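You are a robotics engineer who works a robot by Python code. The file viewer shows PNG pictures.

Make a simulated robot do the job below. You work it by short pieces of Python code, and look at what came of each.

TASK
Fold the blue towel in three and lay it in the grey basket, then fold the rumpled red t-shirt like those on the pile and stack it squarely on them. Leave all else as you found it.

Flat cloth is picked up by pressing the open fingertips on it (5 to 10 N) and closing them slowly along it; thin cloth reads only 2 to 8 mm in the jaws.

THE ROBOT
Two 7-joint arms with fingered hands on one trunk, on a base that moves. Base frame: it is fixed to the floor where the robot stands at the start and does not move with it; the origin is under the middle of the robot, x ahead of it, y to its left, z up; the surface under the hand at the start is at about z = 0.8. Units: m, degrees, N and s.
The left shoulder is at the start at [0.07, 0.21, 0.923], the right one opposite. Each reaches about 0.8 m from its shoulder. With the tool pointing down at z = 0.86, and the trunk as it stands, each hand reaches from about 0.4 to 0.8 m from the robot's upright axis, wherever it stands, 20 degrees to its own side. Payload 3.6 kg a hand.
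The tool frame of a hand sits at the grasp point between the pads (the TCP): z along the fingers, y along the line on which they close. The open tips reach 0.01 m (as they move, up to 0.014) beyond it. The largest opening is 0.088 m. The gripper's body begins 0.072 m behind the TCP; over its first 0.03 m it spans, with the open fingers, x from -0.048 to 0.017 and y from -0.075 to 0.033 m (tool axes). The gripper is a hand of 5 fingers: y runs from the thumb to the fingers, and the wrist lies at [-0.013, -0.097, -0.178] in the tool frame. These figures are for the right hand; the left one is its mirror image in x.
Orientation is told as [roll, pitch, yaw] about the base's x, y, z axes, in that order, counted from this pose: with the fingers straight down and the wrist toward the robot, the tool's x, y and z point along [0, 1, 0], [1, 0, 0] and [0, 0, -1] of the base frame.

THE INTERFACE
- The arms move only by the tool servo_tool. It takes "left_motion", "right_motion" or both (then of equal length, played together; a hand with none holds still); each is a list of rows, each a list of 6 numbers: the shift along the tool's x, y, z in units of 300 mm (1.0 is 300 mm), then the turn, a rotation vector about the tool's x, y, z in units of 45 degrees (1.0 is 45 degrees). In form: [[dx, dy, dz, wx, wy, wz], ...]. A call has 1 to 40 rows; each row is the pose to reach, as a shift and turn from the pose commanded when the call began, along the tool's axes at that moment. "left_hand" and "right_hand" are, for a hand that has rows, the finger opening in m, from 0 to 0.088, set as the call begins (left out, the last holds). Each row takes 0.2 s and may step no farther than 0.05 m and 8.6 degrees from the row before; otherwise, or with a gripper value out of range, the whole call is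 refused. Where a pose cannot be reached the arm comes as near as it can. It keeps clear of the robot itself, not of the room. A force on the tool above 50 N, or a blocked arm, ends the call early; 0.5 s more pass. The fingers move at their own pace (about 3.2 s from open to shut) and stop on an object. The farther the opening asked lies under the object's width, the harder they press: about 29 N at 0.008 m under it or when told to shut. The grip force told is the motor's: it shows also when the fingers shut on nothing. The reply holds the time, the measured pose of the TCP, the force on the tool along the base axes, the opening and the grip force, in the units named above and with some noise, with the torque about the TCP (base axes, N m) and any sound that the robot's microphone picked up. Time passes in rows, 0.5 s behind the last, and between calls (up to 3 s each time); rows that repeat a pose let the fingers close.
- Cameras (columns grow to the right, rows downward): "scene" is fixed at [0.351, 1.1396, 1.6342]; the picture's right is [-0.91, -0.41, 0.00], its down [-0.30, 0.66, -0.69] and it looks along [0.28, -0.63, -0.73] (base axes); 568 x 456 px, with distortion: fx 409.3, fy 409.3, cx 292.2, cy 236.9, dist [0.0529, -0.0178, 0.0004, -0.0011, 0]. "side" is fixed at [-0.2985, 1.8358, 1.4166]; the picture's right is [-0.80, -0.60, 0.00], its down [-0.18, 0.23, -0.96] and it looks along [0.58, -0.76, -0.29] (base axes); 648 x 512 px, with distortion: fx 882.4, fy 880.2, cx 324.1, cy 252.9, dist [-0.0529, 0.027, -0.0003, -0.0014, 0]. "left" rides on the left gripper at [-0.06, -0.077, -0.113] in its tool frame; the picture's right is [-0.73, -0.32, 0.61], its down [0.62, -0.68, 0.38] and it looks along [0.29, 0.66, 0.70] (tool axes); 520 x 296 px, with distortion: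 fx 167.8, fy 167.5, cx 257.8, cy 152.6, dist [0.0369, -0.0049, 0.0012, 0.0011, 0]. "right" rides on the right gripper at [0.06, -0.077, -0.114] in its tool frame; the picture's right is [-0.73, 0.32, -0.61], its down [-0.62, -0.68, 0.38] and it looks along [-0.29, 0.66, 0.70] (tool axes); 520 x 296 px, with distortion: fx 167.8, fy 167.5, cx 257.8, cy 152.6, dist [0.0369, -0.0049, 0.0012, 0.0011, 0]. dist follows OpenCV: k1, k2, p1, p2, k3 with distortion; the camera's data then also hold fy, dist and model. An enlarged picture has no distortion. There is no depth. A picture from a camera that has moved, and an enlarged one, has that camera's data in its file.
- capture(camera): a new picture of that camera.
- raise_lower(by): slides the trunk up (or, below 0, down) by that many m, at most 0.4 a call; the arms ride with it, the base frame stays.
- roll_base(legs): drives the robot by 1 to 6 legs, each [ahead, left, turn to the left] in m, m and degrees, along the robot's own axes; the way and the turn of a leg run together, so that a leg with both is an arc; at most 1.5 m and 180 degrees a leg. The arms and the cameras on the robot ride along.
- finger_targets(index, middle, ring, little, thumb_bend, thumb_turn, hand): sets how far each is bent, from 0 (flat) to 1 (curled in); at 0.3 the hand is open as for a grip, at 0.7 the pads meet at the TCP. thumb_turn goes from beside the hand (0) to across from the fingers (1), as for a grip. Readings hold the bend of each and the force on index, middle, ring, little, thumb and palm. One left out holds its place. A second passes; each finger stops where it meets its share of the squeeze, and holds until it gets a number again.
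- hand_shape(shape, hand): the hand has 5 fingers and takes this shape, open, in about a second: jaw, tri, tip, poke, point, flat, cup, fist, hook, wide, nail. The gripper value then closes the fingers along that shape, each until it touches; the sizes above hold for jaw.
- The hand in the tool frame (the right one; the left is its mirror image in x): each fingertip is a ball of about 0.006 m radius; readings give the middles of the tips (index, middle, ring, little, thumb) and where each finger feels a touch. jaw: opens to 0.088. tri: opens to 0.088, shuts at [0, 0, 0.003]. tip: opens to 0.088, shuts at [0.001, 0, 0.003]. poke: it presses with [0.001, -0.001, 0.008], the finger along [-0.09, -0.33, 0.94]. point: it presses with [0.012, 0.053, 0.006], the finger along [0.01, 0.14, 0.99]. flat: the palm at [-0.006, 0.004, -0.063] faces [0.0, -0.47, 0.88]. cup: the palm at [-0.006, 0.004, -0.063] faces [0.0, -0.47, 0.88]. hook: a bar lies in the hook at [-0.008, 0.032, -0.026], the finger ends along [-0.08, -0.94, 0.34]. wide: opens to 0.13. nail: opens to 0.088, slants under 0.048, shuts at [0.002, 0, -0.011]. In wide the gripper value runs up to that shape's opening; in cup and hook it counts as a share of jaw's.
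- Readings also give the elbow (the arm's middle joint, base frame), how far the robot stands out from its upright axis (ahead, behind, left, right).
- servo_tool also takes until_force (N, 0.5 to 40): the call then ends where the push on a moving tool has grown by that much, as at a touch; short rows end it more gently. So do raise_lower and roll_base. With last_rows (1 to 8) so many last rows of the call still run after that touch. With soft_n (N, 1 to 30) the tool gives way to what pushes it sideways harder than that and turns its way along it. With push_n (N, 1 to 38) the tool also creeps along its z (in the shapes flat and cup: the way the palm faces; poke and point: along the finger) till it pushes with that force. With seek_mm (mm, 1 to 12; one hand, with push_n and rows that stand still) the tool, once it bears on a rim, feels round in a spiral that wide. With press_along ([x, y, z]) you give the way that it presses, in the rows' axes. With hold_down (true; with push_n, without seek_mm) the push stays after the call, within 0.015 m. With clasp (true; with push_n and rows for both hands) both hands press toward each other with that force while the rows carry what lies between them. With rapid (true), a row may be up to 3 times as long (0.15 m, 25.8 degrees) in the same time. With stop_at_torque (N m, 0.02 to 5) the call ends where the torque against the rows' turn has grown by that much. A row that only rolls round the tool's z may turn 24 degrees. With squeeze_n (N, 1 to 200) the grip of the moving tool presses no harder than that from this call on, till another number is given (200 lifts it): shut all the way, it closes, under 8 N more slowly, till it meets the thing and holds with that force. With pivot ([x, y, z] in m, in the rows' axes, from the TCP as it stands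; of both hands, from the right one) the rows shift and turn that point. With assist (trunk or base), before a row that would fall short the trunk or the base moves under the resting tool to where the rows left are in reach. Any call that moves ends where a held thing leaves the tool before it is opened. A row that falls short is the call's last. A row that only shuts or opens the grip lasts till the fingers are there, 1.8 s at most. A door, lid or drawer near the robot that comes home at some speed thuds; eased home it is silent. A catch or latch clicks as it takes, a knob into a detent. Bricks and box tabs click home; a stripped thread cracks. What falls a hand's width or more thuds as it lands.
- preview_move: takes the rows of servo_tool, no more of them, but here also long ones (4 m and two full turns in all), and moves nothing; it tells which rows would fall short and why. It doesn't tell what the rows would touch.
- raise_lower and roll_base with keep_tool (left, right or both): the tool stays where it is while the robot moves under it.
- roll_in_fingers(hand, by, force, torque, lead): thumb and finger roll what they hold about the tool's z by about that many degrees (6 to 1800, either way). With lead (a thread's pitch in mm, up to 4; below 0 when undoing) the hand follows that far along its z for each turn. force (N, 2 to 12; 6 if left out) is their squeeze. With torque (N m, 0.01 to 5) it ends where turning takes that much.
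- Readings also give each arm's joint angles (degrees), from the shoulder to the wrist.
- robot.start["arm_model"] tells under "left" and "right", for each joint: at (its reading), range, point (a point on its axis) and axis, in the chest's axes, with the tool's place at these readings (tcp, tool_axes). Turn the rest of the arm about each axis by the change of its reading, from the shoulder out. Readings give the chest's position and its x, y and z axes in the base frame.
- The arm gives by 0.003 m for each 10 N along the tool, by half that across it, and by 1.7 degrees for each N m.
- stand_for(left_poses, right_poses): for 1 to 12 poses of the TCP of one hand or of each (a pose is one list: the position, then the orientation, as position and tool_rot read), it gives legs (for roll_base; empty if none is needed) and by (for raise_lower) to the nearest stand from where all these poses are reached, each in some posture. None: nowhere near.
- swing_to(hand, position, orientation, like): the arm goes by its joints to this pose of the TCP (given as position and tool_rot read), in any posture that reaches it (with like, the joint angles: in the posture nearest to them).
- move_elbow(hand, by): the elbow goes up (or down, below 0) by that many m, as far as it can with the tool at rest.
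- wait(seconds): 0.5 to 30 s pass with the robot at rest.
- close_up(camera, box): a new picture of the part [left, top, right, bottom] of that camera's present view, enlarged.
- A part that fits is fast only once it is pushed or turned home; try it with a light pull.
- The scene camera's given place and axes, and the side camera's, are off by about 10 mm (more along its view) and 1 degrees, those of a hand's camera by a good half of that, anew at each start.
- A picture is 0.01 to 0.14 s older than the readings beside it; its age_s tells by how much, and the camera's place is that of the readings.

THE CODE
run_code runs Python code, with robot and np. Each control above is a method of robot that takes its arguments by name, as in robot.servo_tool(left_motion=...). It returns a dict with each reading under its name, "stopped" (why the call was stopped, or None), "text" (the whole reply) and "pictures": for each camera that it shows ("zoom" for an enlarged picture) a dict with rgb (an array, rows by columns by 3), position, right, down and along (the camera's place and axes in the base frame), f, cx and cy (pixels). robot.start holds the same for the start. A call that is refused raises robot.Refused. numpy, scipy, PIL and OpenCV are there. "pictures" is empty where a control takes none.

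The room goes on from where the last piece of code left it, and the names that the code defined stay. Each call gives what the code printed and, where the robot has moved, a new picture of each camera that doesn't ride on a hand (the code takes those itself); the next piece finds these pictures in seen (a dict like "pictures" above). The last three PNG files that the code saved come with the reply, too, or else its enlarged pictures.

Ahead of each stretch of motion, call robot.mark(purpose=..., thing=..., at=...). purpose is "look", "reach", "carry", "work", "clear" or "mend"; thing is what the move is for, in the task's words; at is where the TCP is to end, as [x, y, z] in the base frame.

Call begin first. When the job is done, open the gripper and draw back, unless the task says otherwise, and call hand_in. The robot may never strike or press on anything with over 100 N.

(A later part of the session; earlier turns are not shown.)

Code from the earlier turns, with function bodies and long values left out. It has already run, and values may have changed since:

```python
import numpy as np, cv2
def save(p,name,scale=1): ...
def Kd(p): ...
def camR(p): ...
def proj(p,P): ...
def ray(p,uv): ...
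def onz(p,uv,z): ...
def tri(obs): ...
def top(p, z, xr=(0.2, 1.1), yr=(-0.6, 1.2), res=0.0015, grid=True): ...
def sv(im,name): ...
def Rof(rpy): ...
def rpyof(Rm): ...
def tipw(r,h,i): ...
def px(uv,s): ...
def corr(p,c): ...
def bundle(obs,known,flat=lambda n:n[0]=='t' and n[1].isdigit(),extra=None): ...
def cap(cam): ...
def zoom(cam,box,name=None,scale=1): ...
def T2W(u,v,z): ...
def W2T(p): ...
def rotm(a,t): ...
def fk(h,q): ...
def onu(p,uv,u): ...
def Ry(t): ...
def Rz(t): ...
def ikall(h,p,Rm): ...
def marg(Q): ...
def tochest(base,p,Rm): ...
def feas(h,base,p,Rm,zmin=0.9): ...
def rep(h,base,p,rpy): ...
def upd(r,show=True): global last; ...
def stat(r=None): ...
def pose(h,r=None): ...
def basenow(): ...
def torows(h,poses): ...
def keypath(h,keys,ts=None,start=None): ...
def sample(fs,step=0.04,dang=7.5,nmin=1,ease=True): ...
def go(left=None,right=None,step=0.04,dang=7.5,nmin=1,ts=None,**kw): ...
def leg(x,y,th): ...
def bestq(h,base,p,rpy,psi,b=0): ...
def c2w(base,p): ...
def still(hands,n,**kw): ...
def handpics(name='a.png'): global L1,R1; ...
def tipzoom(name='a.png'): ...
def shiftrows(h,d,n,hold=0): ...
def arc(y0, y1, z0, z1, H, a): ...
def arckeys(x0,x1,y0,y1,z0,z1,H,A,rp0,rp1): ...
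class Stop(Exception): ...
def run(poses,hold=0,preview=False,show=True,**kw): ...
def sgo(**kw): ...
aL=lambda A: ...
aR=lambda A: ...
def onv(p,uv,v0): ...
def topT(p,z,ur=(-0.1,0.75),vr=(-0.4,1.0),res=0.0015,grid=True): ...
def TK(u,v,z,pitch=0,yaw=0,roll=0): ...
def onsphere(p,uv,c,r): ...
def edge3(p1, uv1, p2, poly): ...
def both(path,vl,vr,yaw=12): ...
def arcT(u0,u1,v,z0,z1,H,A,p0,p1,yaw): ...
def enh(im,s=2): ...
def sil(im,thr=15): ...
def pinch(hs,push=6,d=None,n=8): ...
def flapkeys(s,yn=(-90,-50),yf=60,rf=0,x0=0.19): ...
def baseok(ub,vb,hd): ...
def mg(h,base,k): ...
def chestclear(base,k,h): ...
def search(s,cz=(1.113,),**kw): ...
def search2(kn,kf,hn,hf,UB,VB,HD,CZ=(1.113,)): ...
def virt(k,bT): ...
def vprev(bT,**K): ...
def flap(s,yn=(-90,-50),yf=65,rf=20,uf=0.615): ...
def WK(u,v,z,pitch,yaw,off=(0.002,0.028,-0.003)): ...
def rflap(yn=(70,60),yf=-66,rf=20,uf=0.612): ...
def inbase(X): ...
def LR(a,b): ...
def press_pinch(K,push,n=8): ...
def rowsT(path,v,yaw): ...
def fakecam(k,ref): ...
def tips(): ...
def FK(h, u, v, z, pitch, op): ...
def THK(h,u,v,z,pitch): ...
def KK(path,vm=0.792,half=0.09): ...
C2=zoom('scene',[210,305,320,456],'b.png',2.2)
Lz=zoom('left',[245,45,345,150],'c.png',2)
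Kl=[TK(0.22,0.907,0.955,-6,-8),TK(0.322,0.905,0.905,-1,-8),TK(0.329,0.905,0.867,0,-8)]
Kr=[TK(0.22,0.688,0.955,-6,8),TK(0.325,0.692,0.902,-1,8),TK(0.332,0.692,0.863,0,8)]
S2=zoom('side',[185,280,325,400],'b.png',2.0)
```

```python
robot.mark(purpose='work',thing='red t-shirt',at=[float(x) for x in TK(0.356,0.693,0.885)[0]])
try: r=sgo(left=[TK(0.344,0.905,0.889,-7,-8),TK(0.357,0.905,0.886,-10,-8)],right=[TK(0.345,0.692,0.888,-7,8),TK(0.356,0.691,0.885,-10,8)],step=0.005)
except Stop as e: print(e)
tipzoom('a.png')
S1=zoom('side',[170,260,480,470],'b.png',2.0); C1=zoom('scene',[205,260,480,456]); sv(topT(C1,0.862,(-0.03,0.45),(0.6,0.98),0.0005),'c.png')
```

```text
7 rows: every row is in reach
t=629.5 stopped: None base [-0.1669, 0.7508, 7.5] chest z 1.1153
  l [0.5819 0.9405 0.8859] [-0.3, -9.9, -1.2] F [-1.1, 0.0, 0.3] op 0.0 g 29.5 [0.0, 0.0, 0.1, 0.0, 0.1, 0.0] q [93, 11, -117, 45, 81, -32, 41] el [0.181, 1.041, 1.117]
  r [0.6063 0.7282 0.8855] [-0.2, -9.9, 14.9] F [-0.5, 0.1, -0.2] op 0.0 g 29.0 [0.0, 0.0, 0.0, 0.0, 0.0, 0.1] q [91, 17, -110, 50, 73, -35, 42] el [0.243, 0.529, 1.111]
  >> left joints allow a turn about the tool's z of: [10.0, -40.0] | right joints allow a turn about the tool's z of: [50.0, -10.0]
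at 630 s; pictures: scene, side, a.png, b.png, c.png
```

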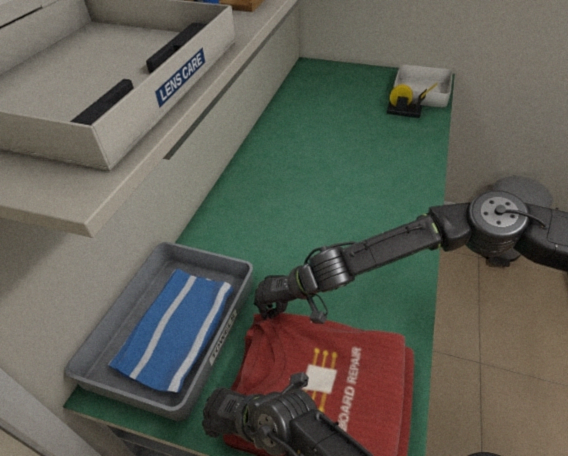

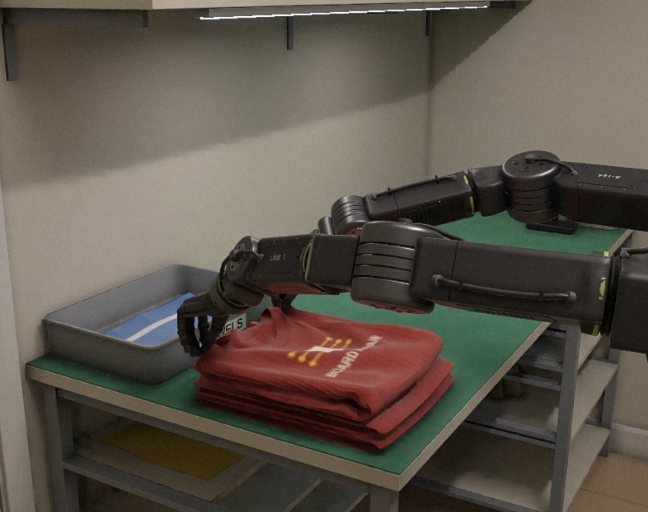

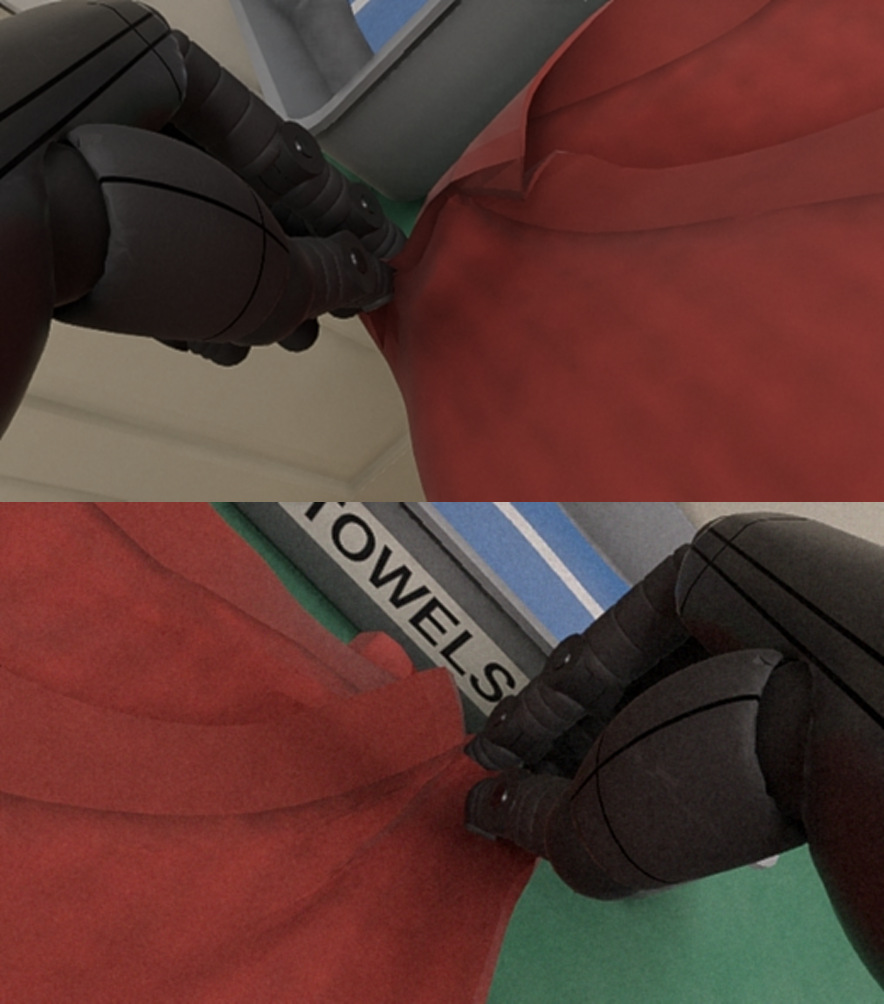

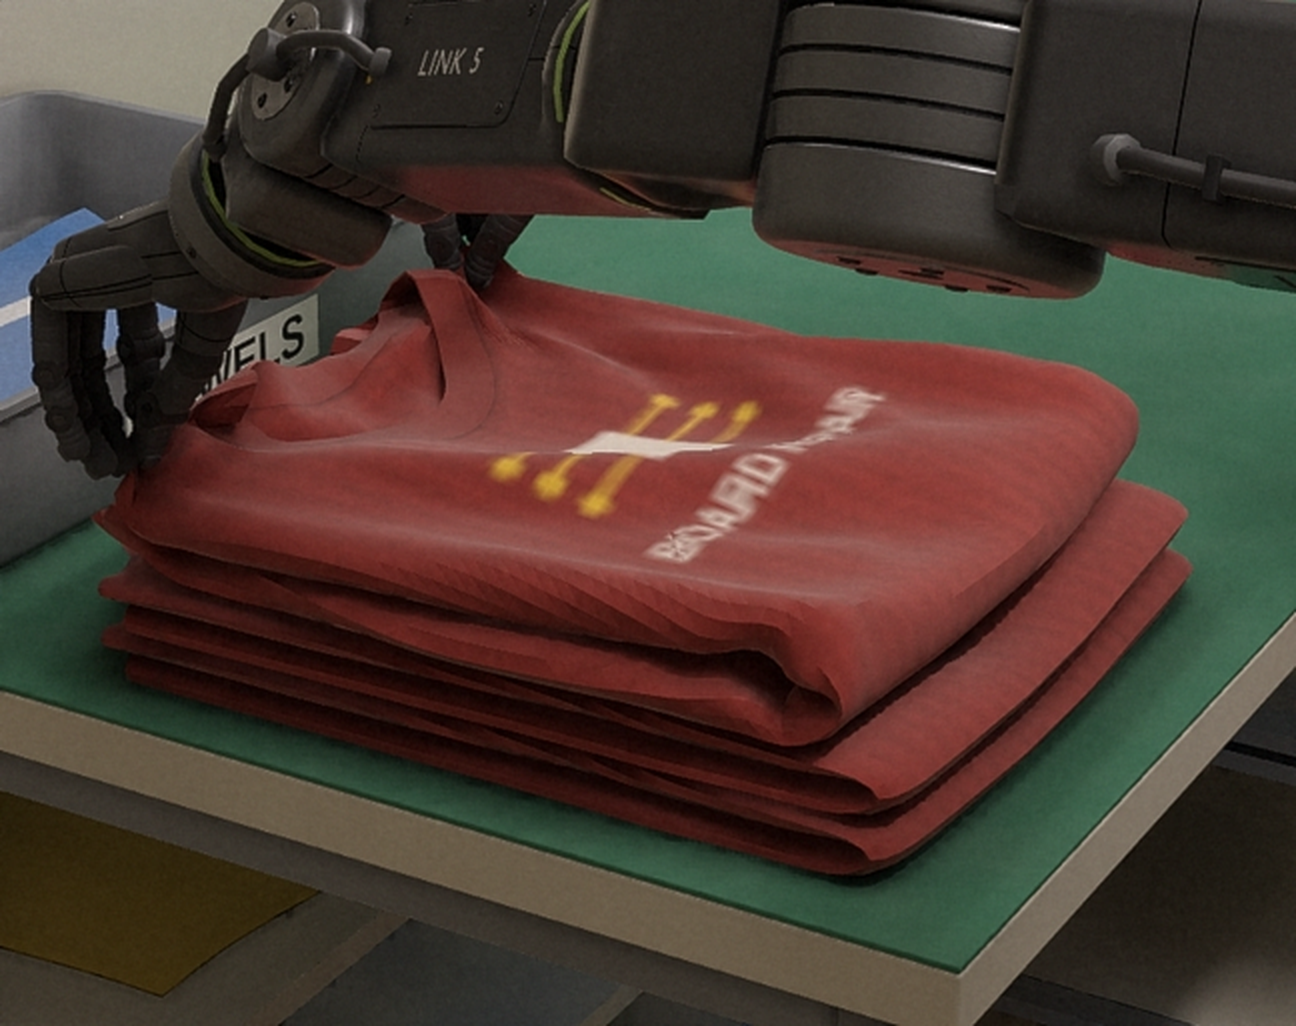

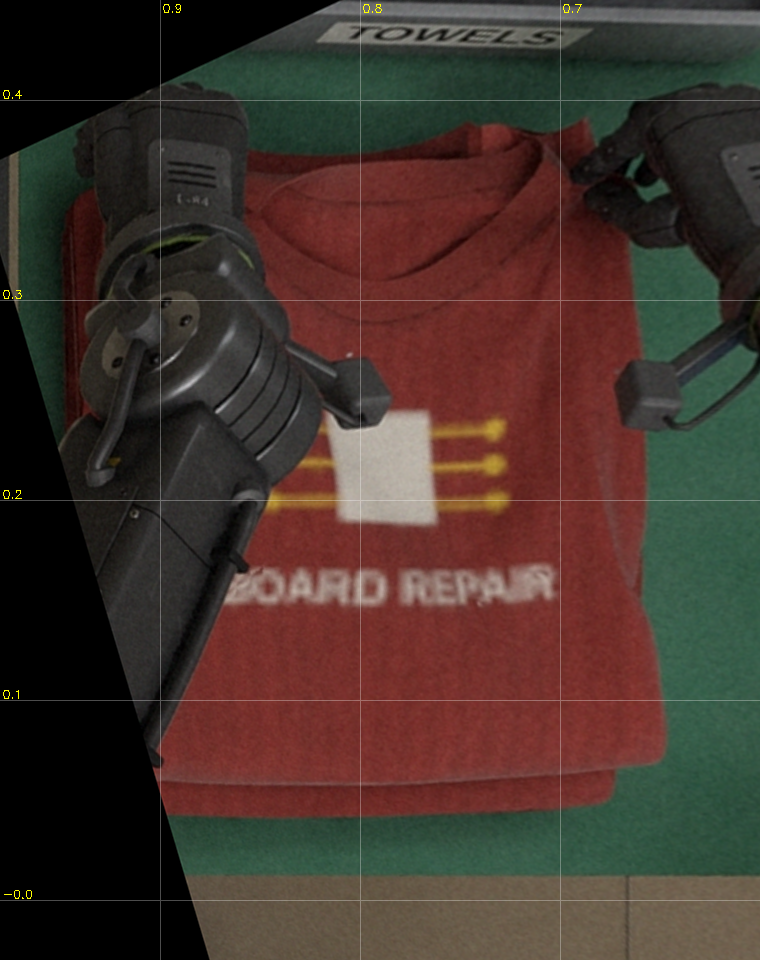

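```python
robot.mark(purpose='work',thing='red t-shirt',at=[float(x) for x in TK(0.359,0.691,0.872)[0]])
try:
    r=sgo(left=[TK(0.360,0.906,0.872,-11,-8)],right=[TK(0.359,0.690,0.873,-11,8)],step=0.005,show=False)
    robot.mark(purpose='clear',thing='red t-shirt',at=[float(x) for x in TK(0.37,0.69,0.905)[0]])
    pL=rowsT([(0.364,0.873,-12),(0.368,0.874,-13),(0.372,0.875,-14),(0.374,0.876,-14),(0.374,0.878,-14),(0.374,0.887,-14),(0.373,0.897,-14),(0.37,0.908,-14)],0.906,-8)
    pR=rowsT([(0.363,0.874,-12),(0.367,0.875,-13),(0.371,0.876,-14),(0.373,0.877,-14),(0.373,0.879,-14),(0.373,0.888,-14),(0.372,0.898,-14),(0.37,0.908,-14)],0.690,8)
    r=run({'left':pL,'right':pR},left_hand=0.034,right_hand=0.034)
except Stop as e: print(e)
handpics('a.png')
S1=zoom('side',[170,260,480,470],'b.png',2.0); C1=zoom('scene',[205,260,480,456]); sv(topT(C1,0.862,(-0.03,0.45),(0.6,0.98),0.0005),'c.png')
```

```text
4 rows: every row is in reach
t=632.9 stopped: None base [-0.1669, 0.7508, 7.5] chest z 1.1144
  l [0.5955 0.9428 0.908 ] [0.2, -14.0, -1.2] F [-0.9, 0.6, 0.4] op 0.0354 g 0.1 [0.1, 0.0, 0.1, 0.0, 0.0, 0.1] q [95, 10, -120, 44, 80, -29, 44] el [0.181, 1.038, 1.128]
  r [0.6214 0.7282 0.9081] [0.2, -13.9, 14.3] F [-0.3, 0.3, -0.4] op 0.0348 g 0.0 [0.0, 0.0, 0.0, 0.0, 0.0, 0.0] q [93, 16, -112, 48, 73, -32, 44] el [0.243, 0.532, 1.12]
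  >> left joints allow a turn about the tool's z of: [0.0, -40.0] | right joints allow a turn about the tool's z of: [50.0, -10.0]
at 633 s; pictures: scene, side, a.png, b.png, c.png
```

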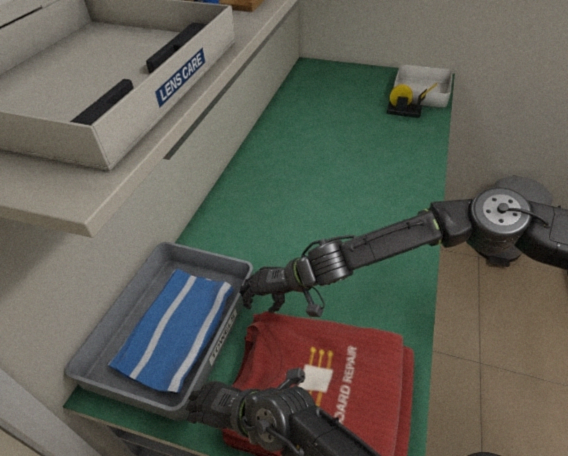

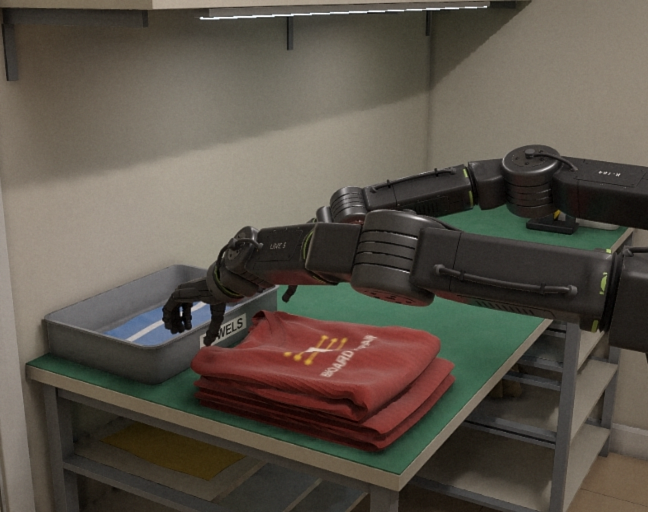

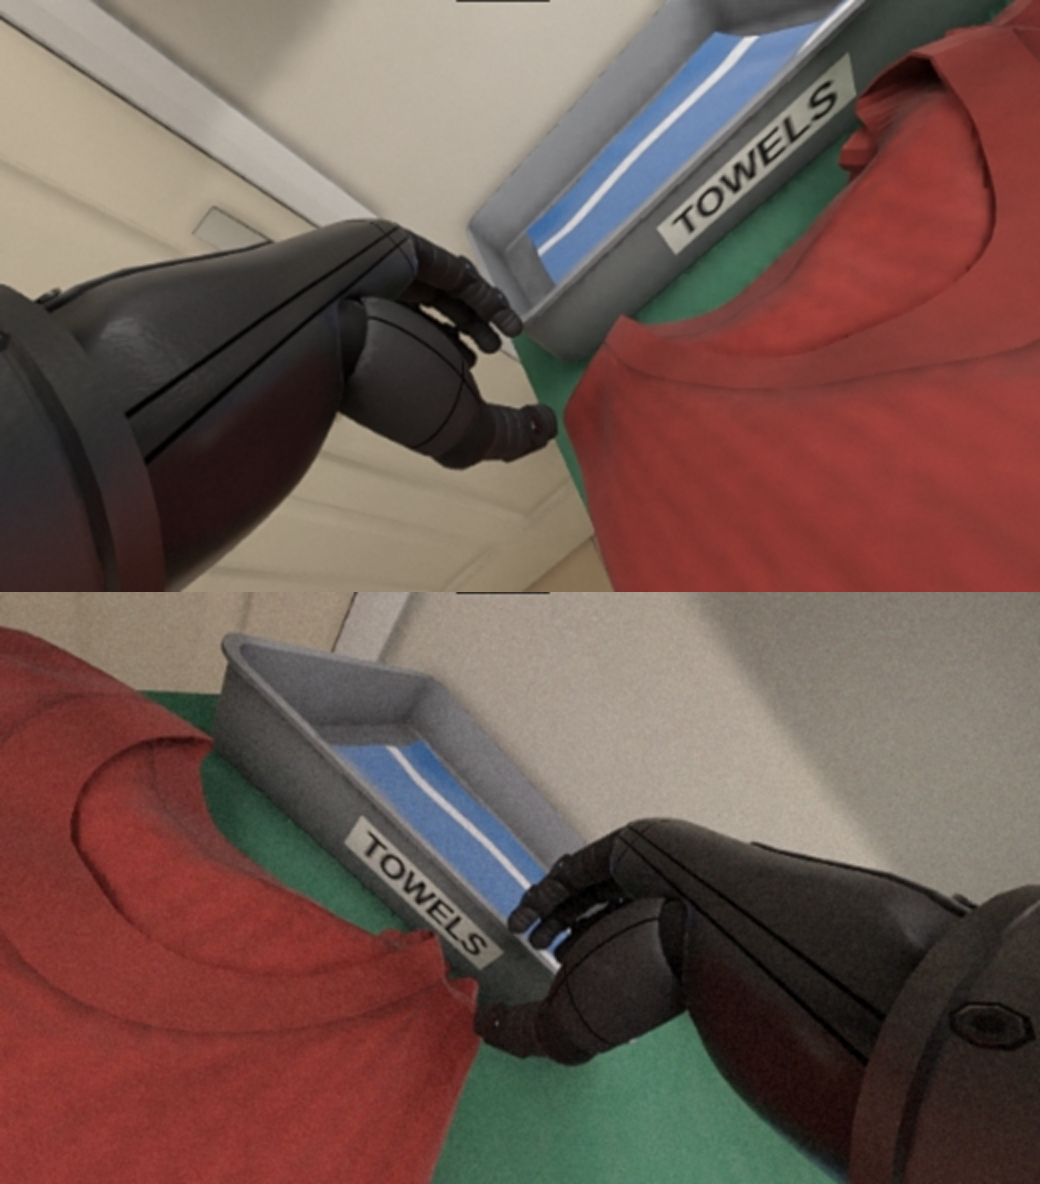

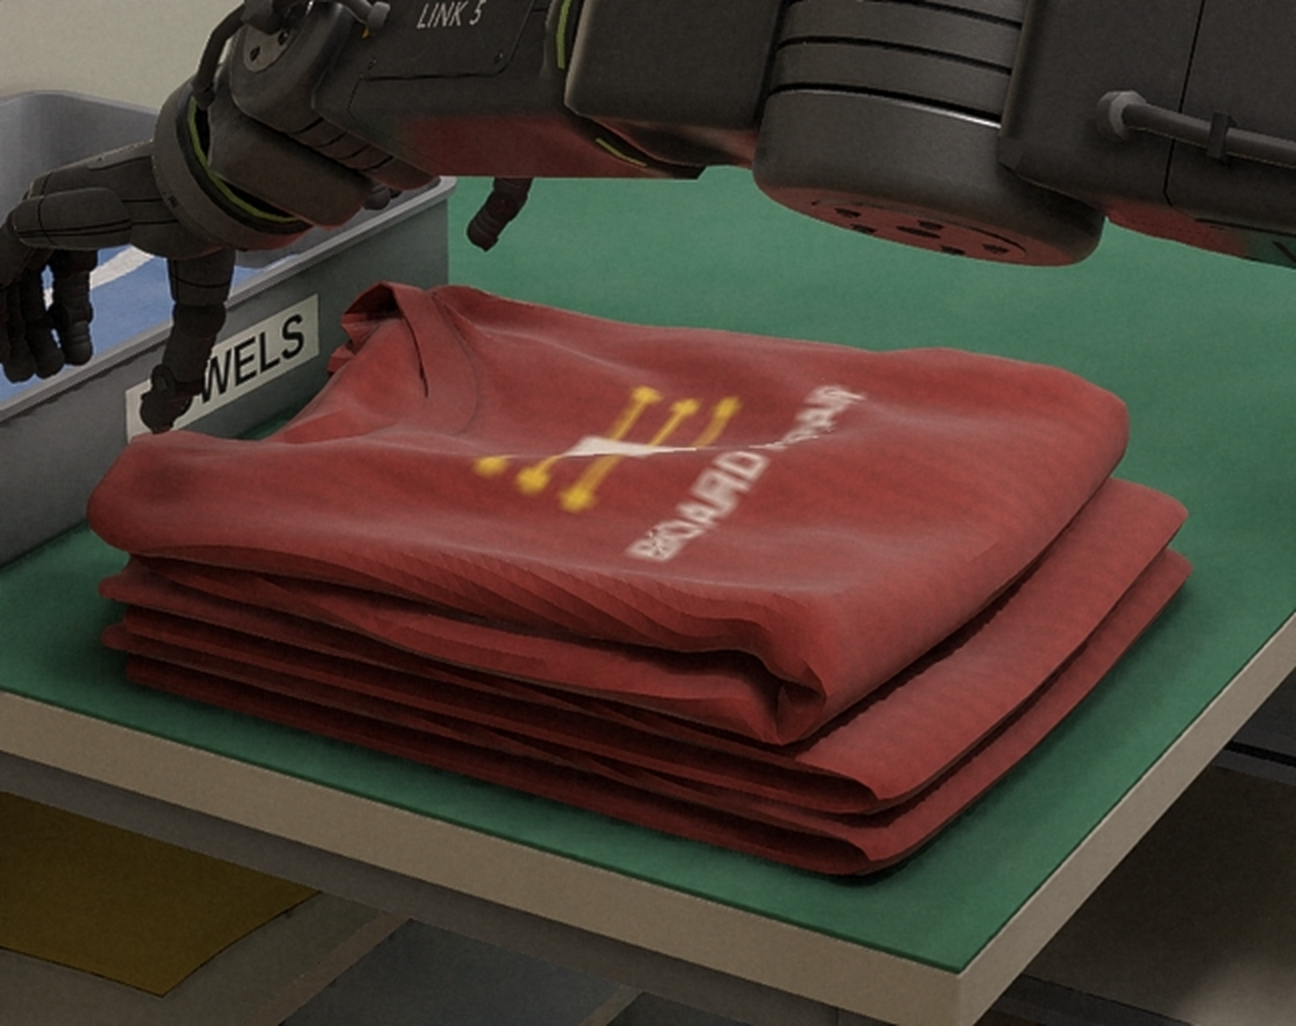

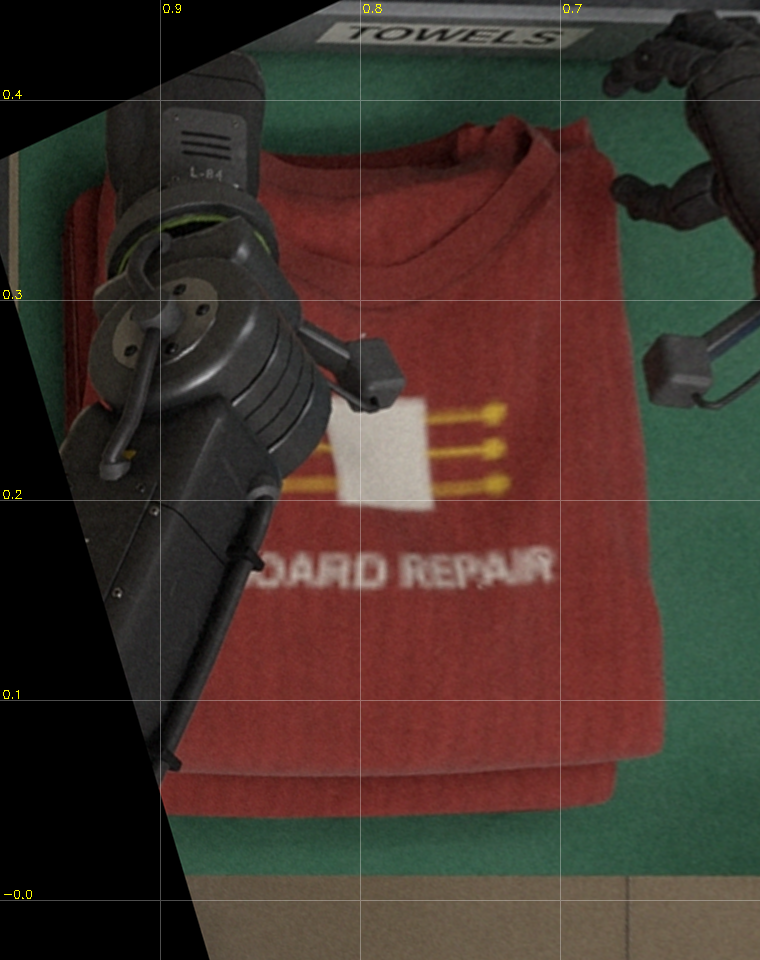

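```python
stat()
S1=zoom('side',[170,260,480,470],'b.png',2.0); C1=zoom('scene',[205,260,480,456]); sv(topT(C1,0.862,(-0.03,0.45),(0.6,0.98),0.0005),'c.png')
```

```text
t=632.9 stopped: None base [-0.1669, 0.7508, 7.5] chest z 1.1144
  l [0.5955 0.9428 0.908 ] [0.2, -14.0, -1.2] F [-0.9, 0.6, 0.4] op 0.0354 g 0.1 [0.1, 0.0, 0.1, 0.0, 0.0, 0.1] q [95, 10, -120, 44, 80, -29, 44] el [0.181, 1.038, 1.128]
  r [0.6214 0.7282 0.9081] [0.2, -13.9, 14.3] F [-0.3, 0.3, -0.4] op 0.0348 g 0.0 [0.0, 0.0, 0.0, 0.0, 0.0, 0.0] q [93, 16, -112, 48, 73, -32, 44] el [0.243, 0.532, 1.12]
  >> left joints allow a turn about the tool's z of: [0.0, -40.0] | right joints allow a turn about the tool's z of: [50.0, -10.0]
at 633 s; pictures: b.png, c.png
```

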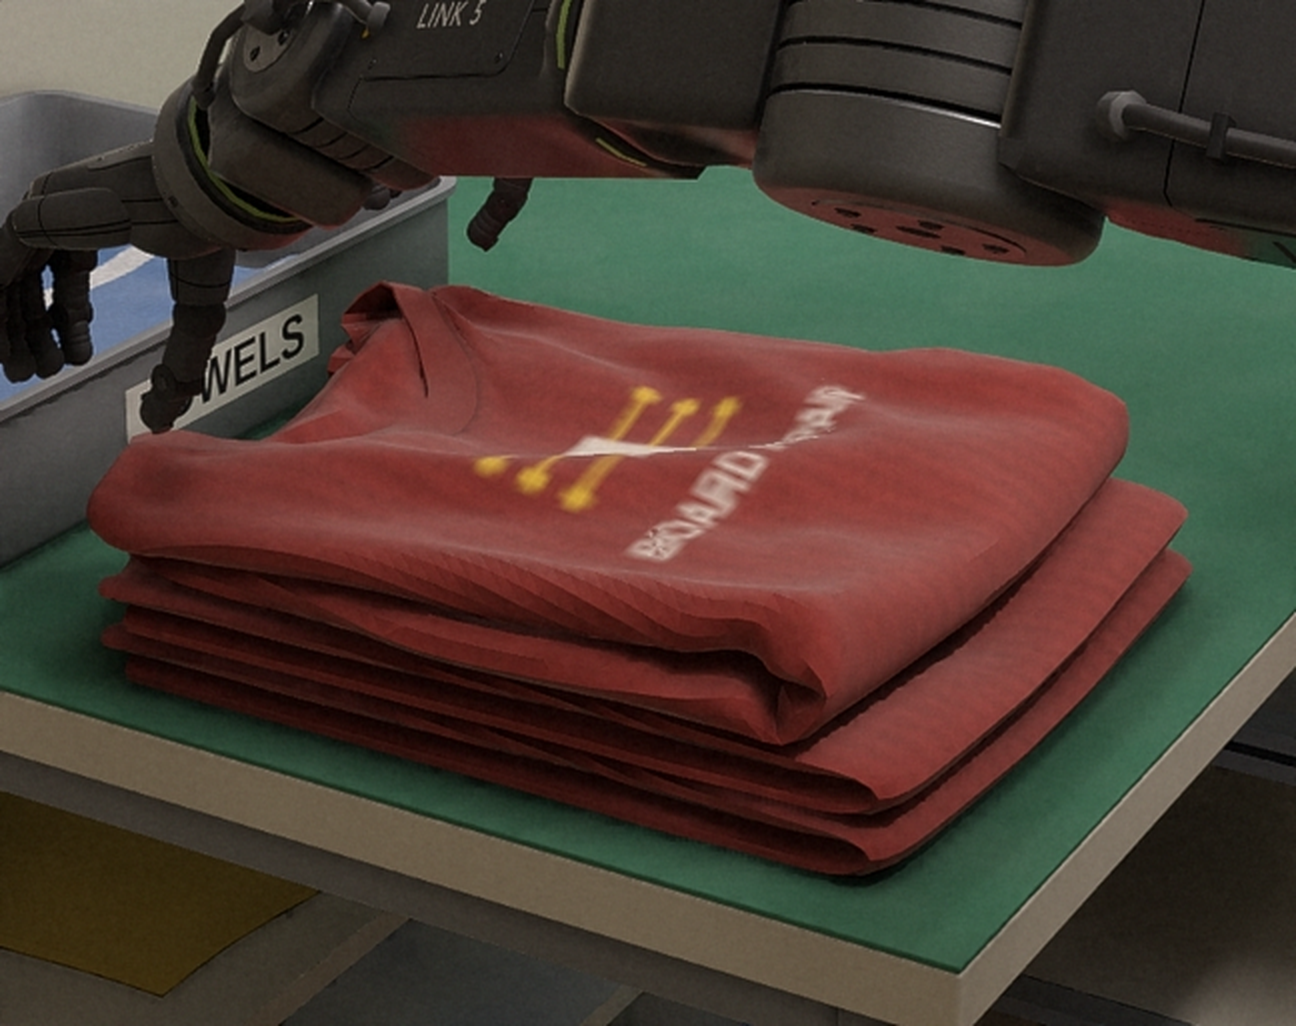

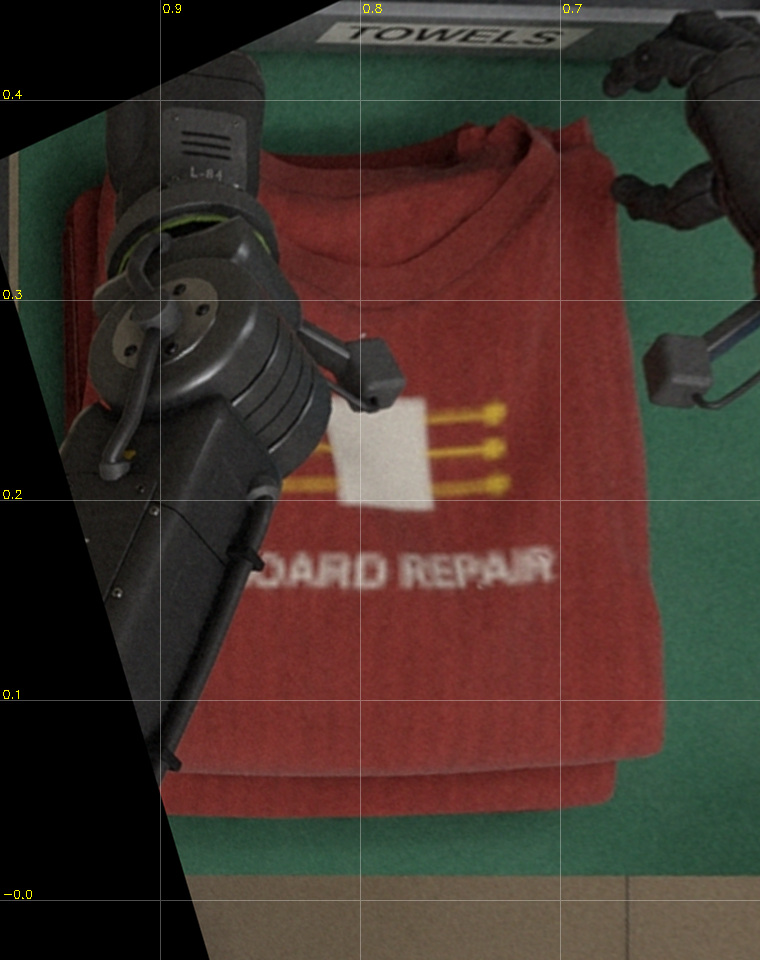

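```python
robot.mark(purpose='work',thing='red t-shirt (pat the fold flat on the pile)',at=[float(x) for x in T2W(0.105,0.905,0.856)])
r=sgo(left=[TK(0.26,0.906,0.93,-12,-8),TK(0.13,0.905,0.925,-8,-8),TK(0.105,0.905,0.905,-6,-8)],
      right=[TK(0.26,0.688,0.93,-12,8),TK(0.13,0.685,0.925,-8,8),TK(0.105,0.685,0.905,-6,8)],step=0.035)
tips()
S1=zoom('side',[170,260,480,470],'b.png',2.0); C1=zoom('scene',[205,260,480,456],'a.png',1.6)
```

```text
9 rows: every row is in reach
t=636.1 stopped: None base [-0.1669, 0.7508, 7.5] chest z 1.1142
  l [0.3333 0.912  0.9032] [0.0, -6.6, -1.3] F [-0.9, 0.6, 0.3] op 0.0354 g 0.0 [0.0, 0.0, 0.0, 0.0, 0.0, 0.0] q [109, 39, -120, 123, 44, -60, 93] el [0.102, 1.173, 1.183]
  r [0.3584 0.6924 0.9038] [-0.2, -6.0, 15.1] F [-0.3, 0.2, -0.1] op 0.0348 g 0.1 [0.0, 0.0, 0.0, 0.0, 0.1, 0.0] q [106, 46, -117, 125, 44, -62, 88] el [0.186, 0.38, 1.166]
  >> left joints allow a turn about the tool's z of: [40.0, -120.0] | right joints allow a turn about the tool's z of: [120.0, -40.0]
left [0.1057 0.9059 0.9032] [0.0, 0.0, 0.0, 0.0, 0.0, 0.0]
[[0.1281, 0.8975, 0.9025], [0.1298, 0.9114, 0.9029], [0.1314, 0.9258, 0.9052], [0.1353, 0.9376, 0.9159], [0.0827, 0.9088, 0.899]]
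right [0.105  0.6848 0.9038] [0.0, 0.0, 0.0, 0.0, 0.1, 0.0]
[[0.1269, 0.6929, 0.9035], [0.13, 0.6795, 0.9027], [0.1306, 0.6654, 0.9061], [0.1333, 0.6526, 0.9166], [0.0816, 0.682, 0.8985]]
at 636 s; pictures: scene, side, b.png, a.png
```

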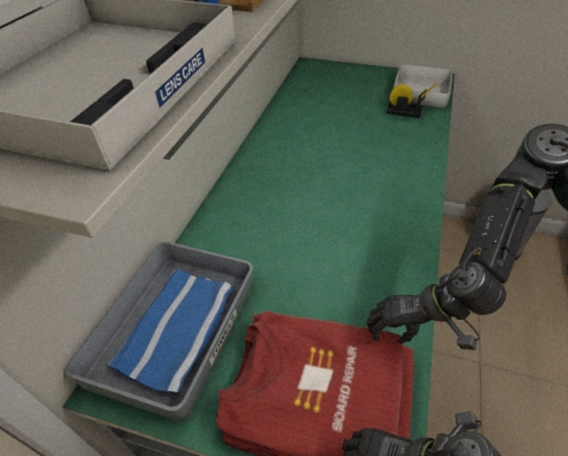

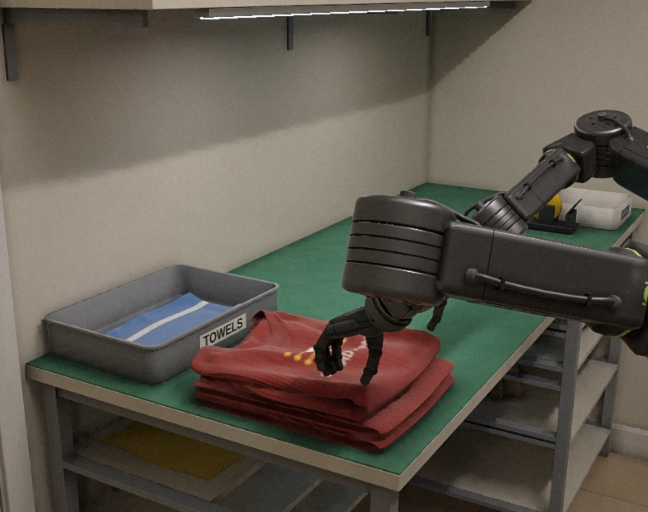

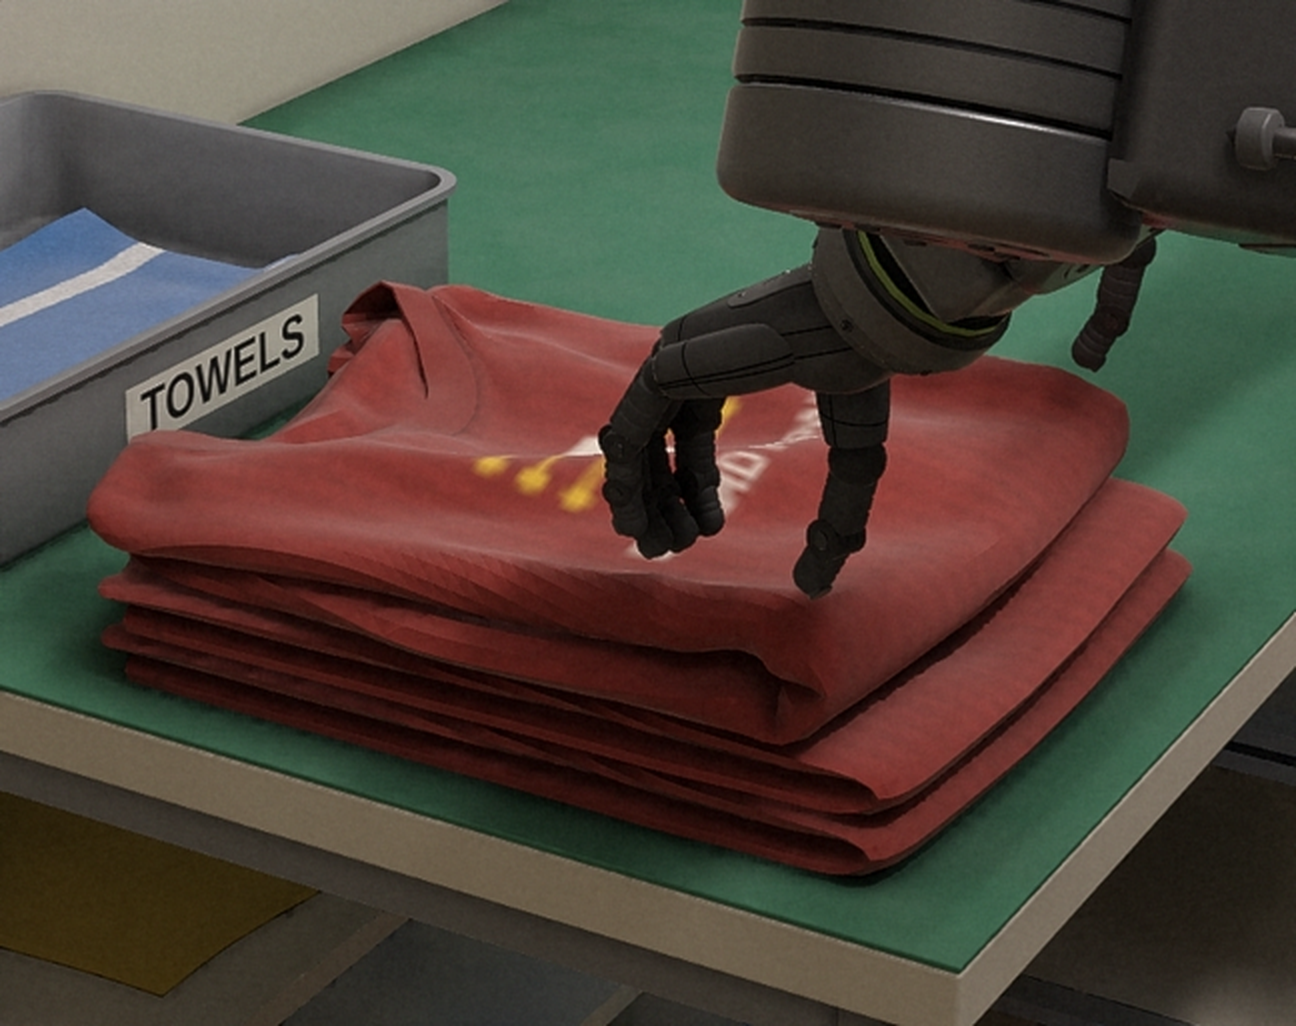

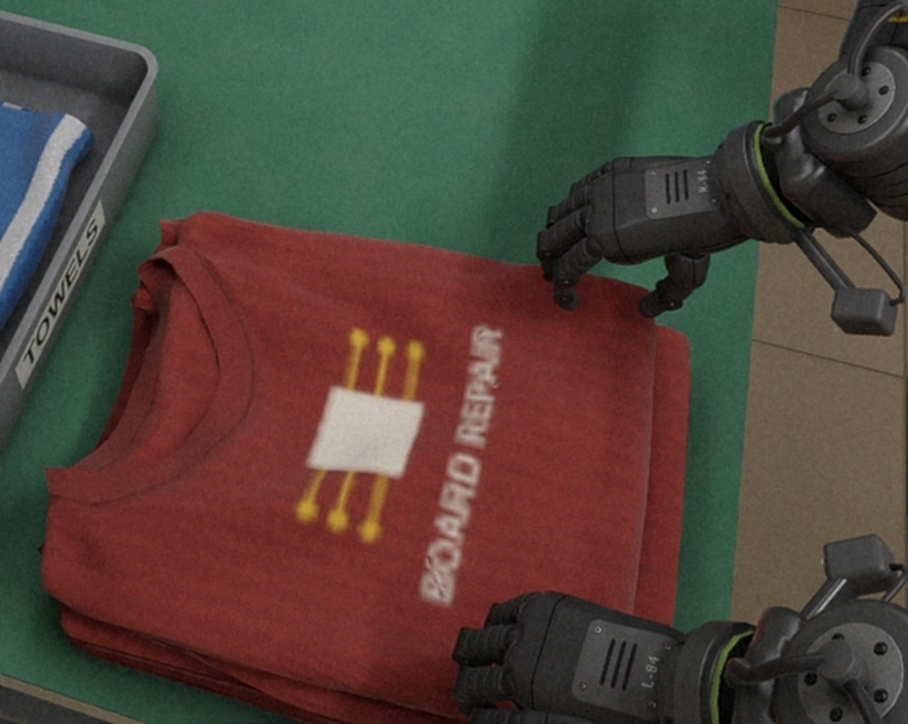

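```python
r=go(left=[TK(0.113,0.904,0.893,-6,-8),TK(0.112,0.904,0.852,-6,-8)],
      right=[TK(0.113,0.688,0.893,-6,8),TK(0.112,0.688,0.852,-6,8)],step=0.008,until_force=5)
tips()
S1=zoom('side',[170,260,480,470],'b.png',2.0); C1=zoom('scene',[205,260,480,456],'a.png',1.6)
```

```text
t=639.0 stopped: stopped in row 8 (left hand): the force on the tool changed by as much as was asked; the commanded pose now lies on the row's line, as far along as the tool got base [-0.1669, 0.7508, 7.5] chest z 1.113
  l [0.3402 0.9105 0.8604] [-0.2, -6.0, -1.3] F [-1.2, 0.4, 3.9] op 0.0348 g 0.0 [0.0, 0.0, 0.0, 0.1, 0.0, 0.0] q [103, 37, -122, 119, 38, -58, 96] el [0.115, 1.165, 1.157]
  r [0.3657 0.6963 0.8602] [-0.2, -5.9, 14.6] F [-0.6, 0.2, 3.1] op 0.0351 g 0.0 [0.0, 0.0, 0.0, 0.1, 0.0, 0.0] q [100, 43, -119, 121, 38, -60, 91] el [0.198, 0.392, 1.141]
  >> left joints allow a turn about the tool's z of: [40.0, -120.0] | right joints allow a turn about the tool's z of: [120.0, -40.0] | stopped in row 8 (left hand): the force on the tool changed by as much as was asked; the commanded pose now lies on the row's line, as far along as the tool got
left [0.1124 0.9036 0.8604] [0.0, 0.0, 0.0, 0.1, 0.0, 0.0]
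[[0.1348, 0.8952, 0.8595], [0.1365, 0.909, 0.8598], [0.1382, 0.9235, 0.8621], [0.1421, 0.9354, 0.8728], [0.0894, 0.9065, 0.8565]]
right [0.1127 0.6878 0.8602] [0.0, 0.0, 0.0, 0.1, 0.0, 0.0]
[[0.1347, 0.6957, 0.8598], [0.1377, 0.6823, 0.8591], [0.1382, 0.6682, 0.8625], [0.1408, 0.6554, 0.873], [0.0896, 0.6848, 0.8563]]
at 639 s; pictures: scene, side, b.png, a.png
```

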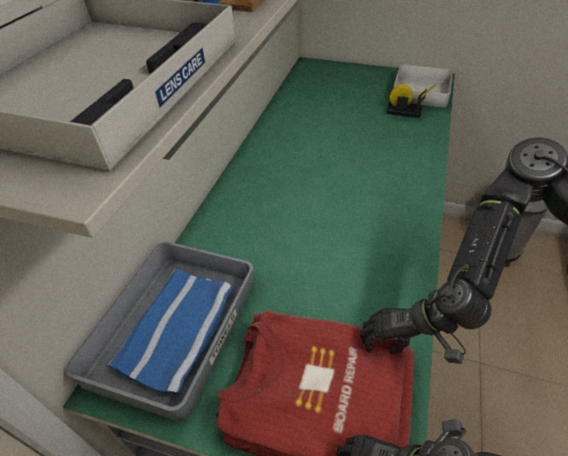

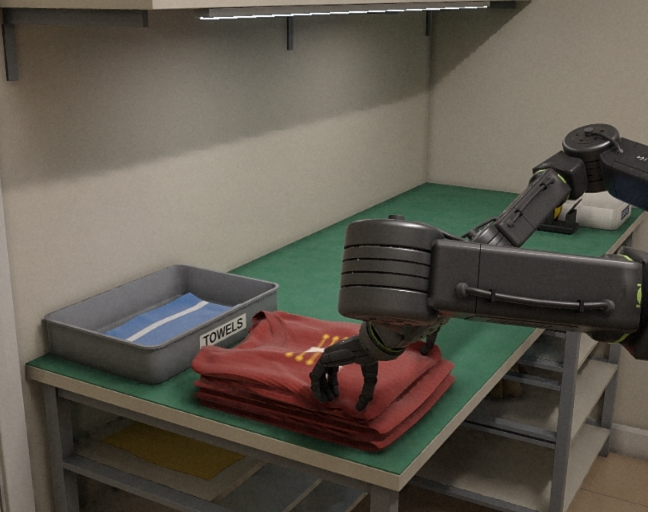

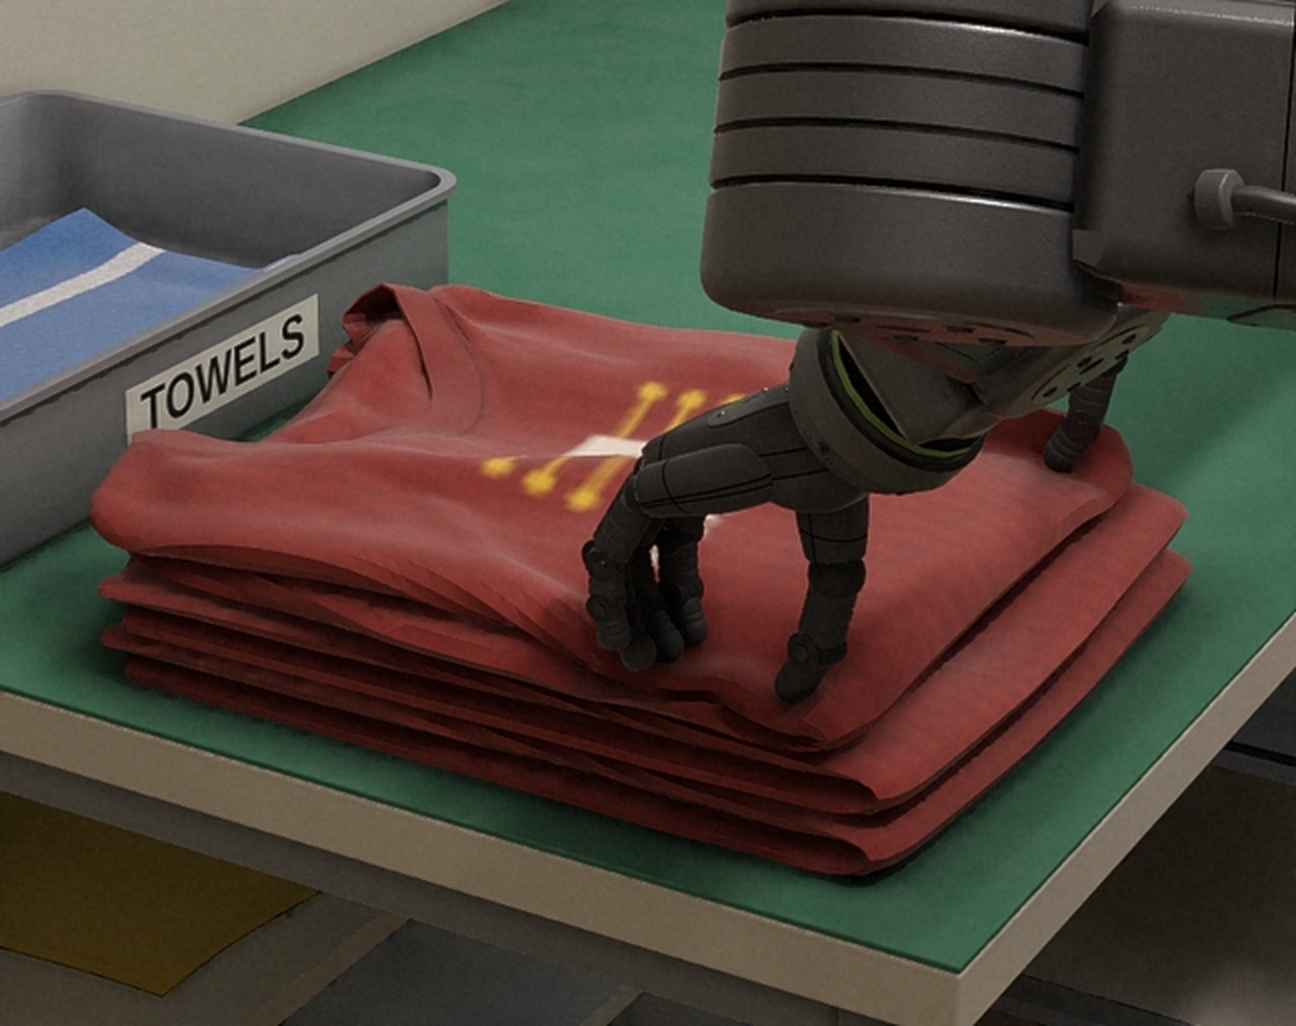

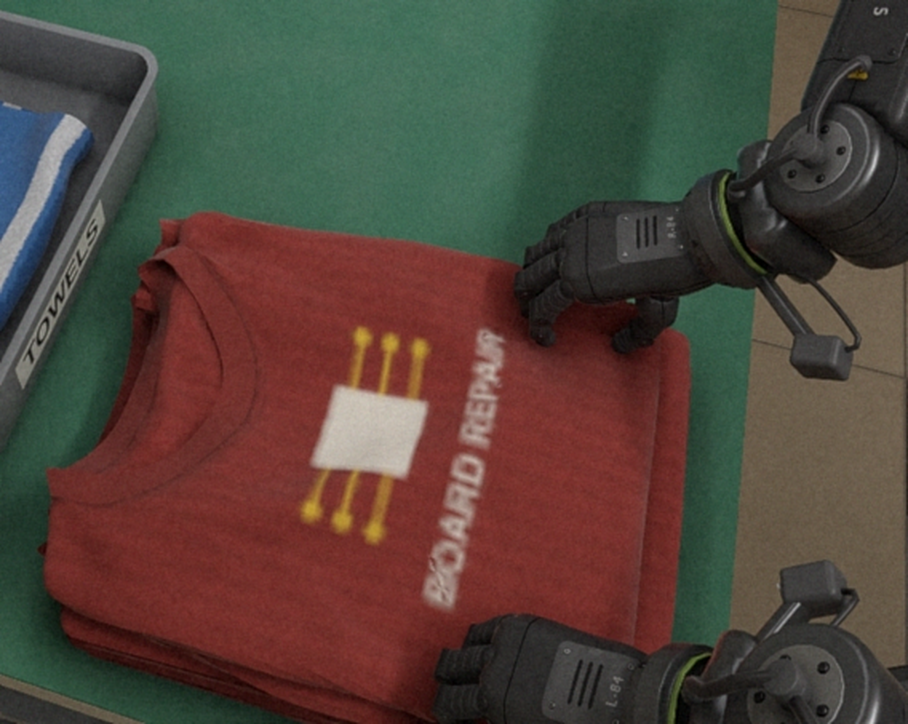

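```python
robot.mark(purpose='clear',thing='red t-shirt',at=[float(x) for x in T2W(0.02,0.93,1.0)])
r=go(left=[TK(0.112,0.904,0.92,-6,-8)],right=[TK(0.112,0.688,0.92,-6,8)],step=0.015)
S1=zoom('side',[170,260,480,470],'b.png',2.0); C1=zoom('scene',[205,260,480,456],'a.png',1.6)
go(left=[TK(0.09,0.91,0.97,-10,-8),TK(0.01,0.94,1.02,-20,-8)],right=[TK(0.09,0.68,0.97,-10,8),TK(0.01,0.65,1.02,-20,8)],step=0.035,preview=True)
```

```text
t=640.7 stopped: None base [-0.1669, 0.7508, 7.5] chest z 1.1136
  l [0.34   0.9111 0.9186] [0.2, -5.8, -1.2] F [-0.5, 0.7, -0.3] op 0.0345 g 0.1 [0.0, 0.0, 0.0, 0.1, 0.0, 0.0] q [111, 38, -120, 121, 49, -60, 90] el [0.101, 1.169, 1.193]
  r [0.3644 0.6957 0.9189] [-0.1, -6.4, 14.6] F [0.1, 0.3, -0.4] op 0.0351 g 0.1 [0.1, 0.1, 0.1, 0.0, 0.0, 0.0] q [107, 46, -115, 124, 47, -63, 86] el [0.186, 0.381, 1.17]
  >> left joints allow a turn about the tool's z of: [40.0, -110.0] | right joints allow a turn about the tool's z of: [120.0, -40.0]
6 rows: left hand would fall short: row 5, 6 (row 5: joint 4 at its end (1 is at the shoulder); short by 0.016 m and 2.0 degrees; the last pose is in reach with the trunk moved by -0.1 m; with assist the robot looks for a place from which the rows are in reach) | right hand would fall short: row 5, 6 (row 5: joint 4 at its end (1 is at the shoulder); short by 0.023 m and 2.0 degrees; the last pose is in reach with the trunk moved by -0.15 m; with assist the robot looks for a place from which the rows are in reach)
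at 641 s; pictures: scene, side, b.png, a.png
```

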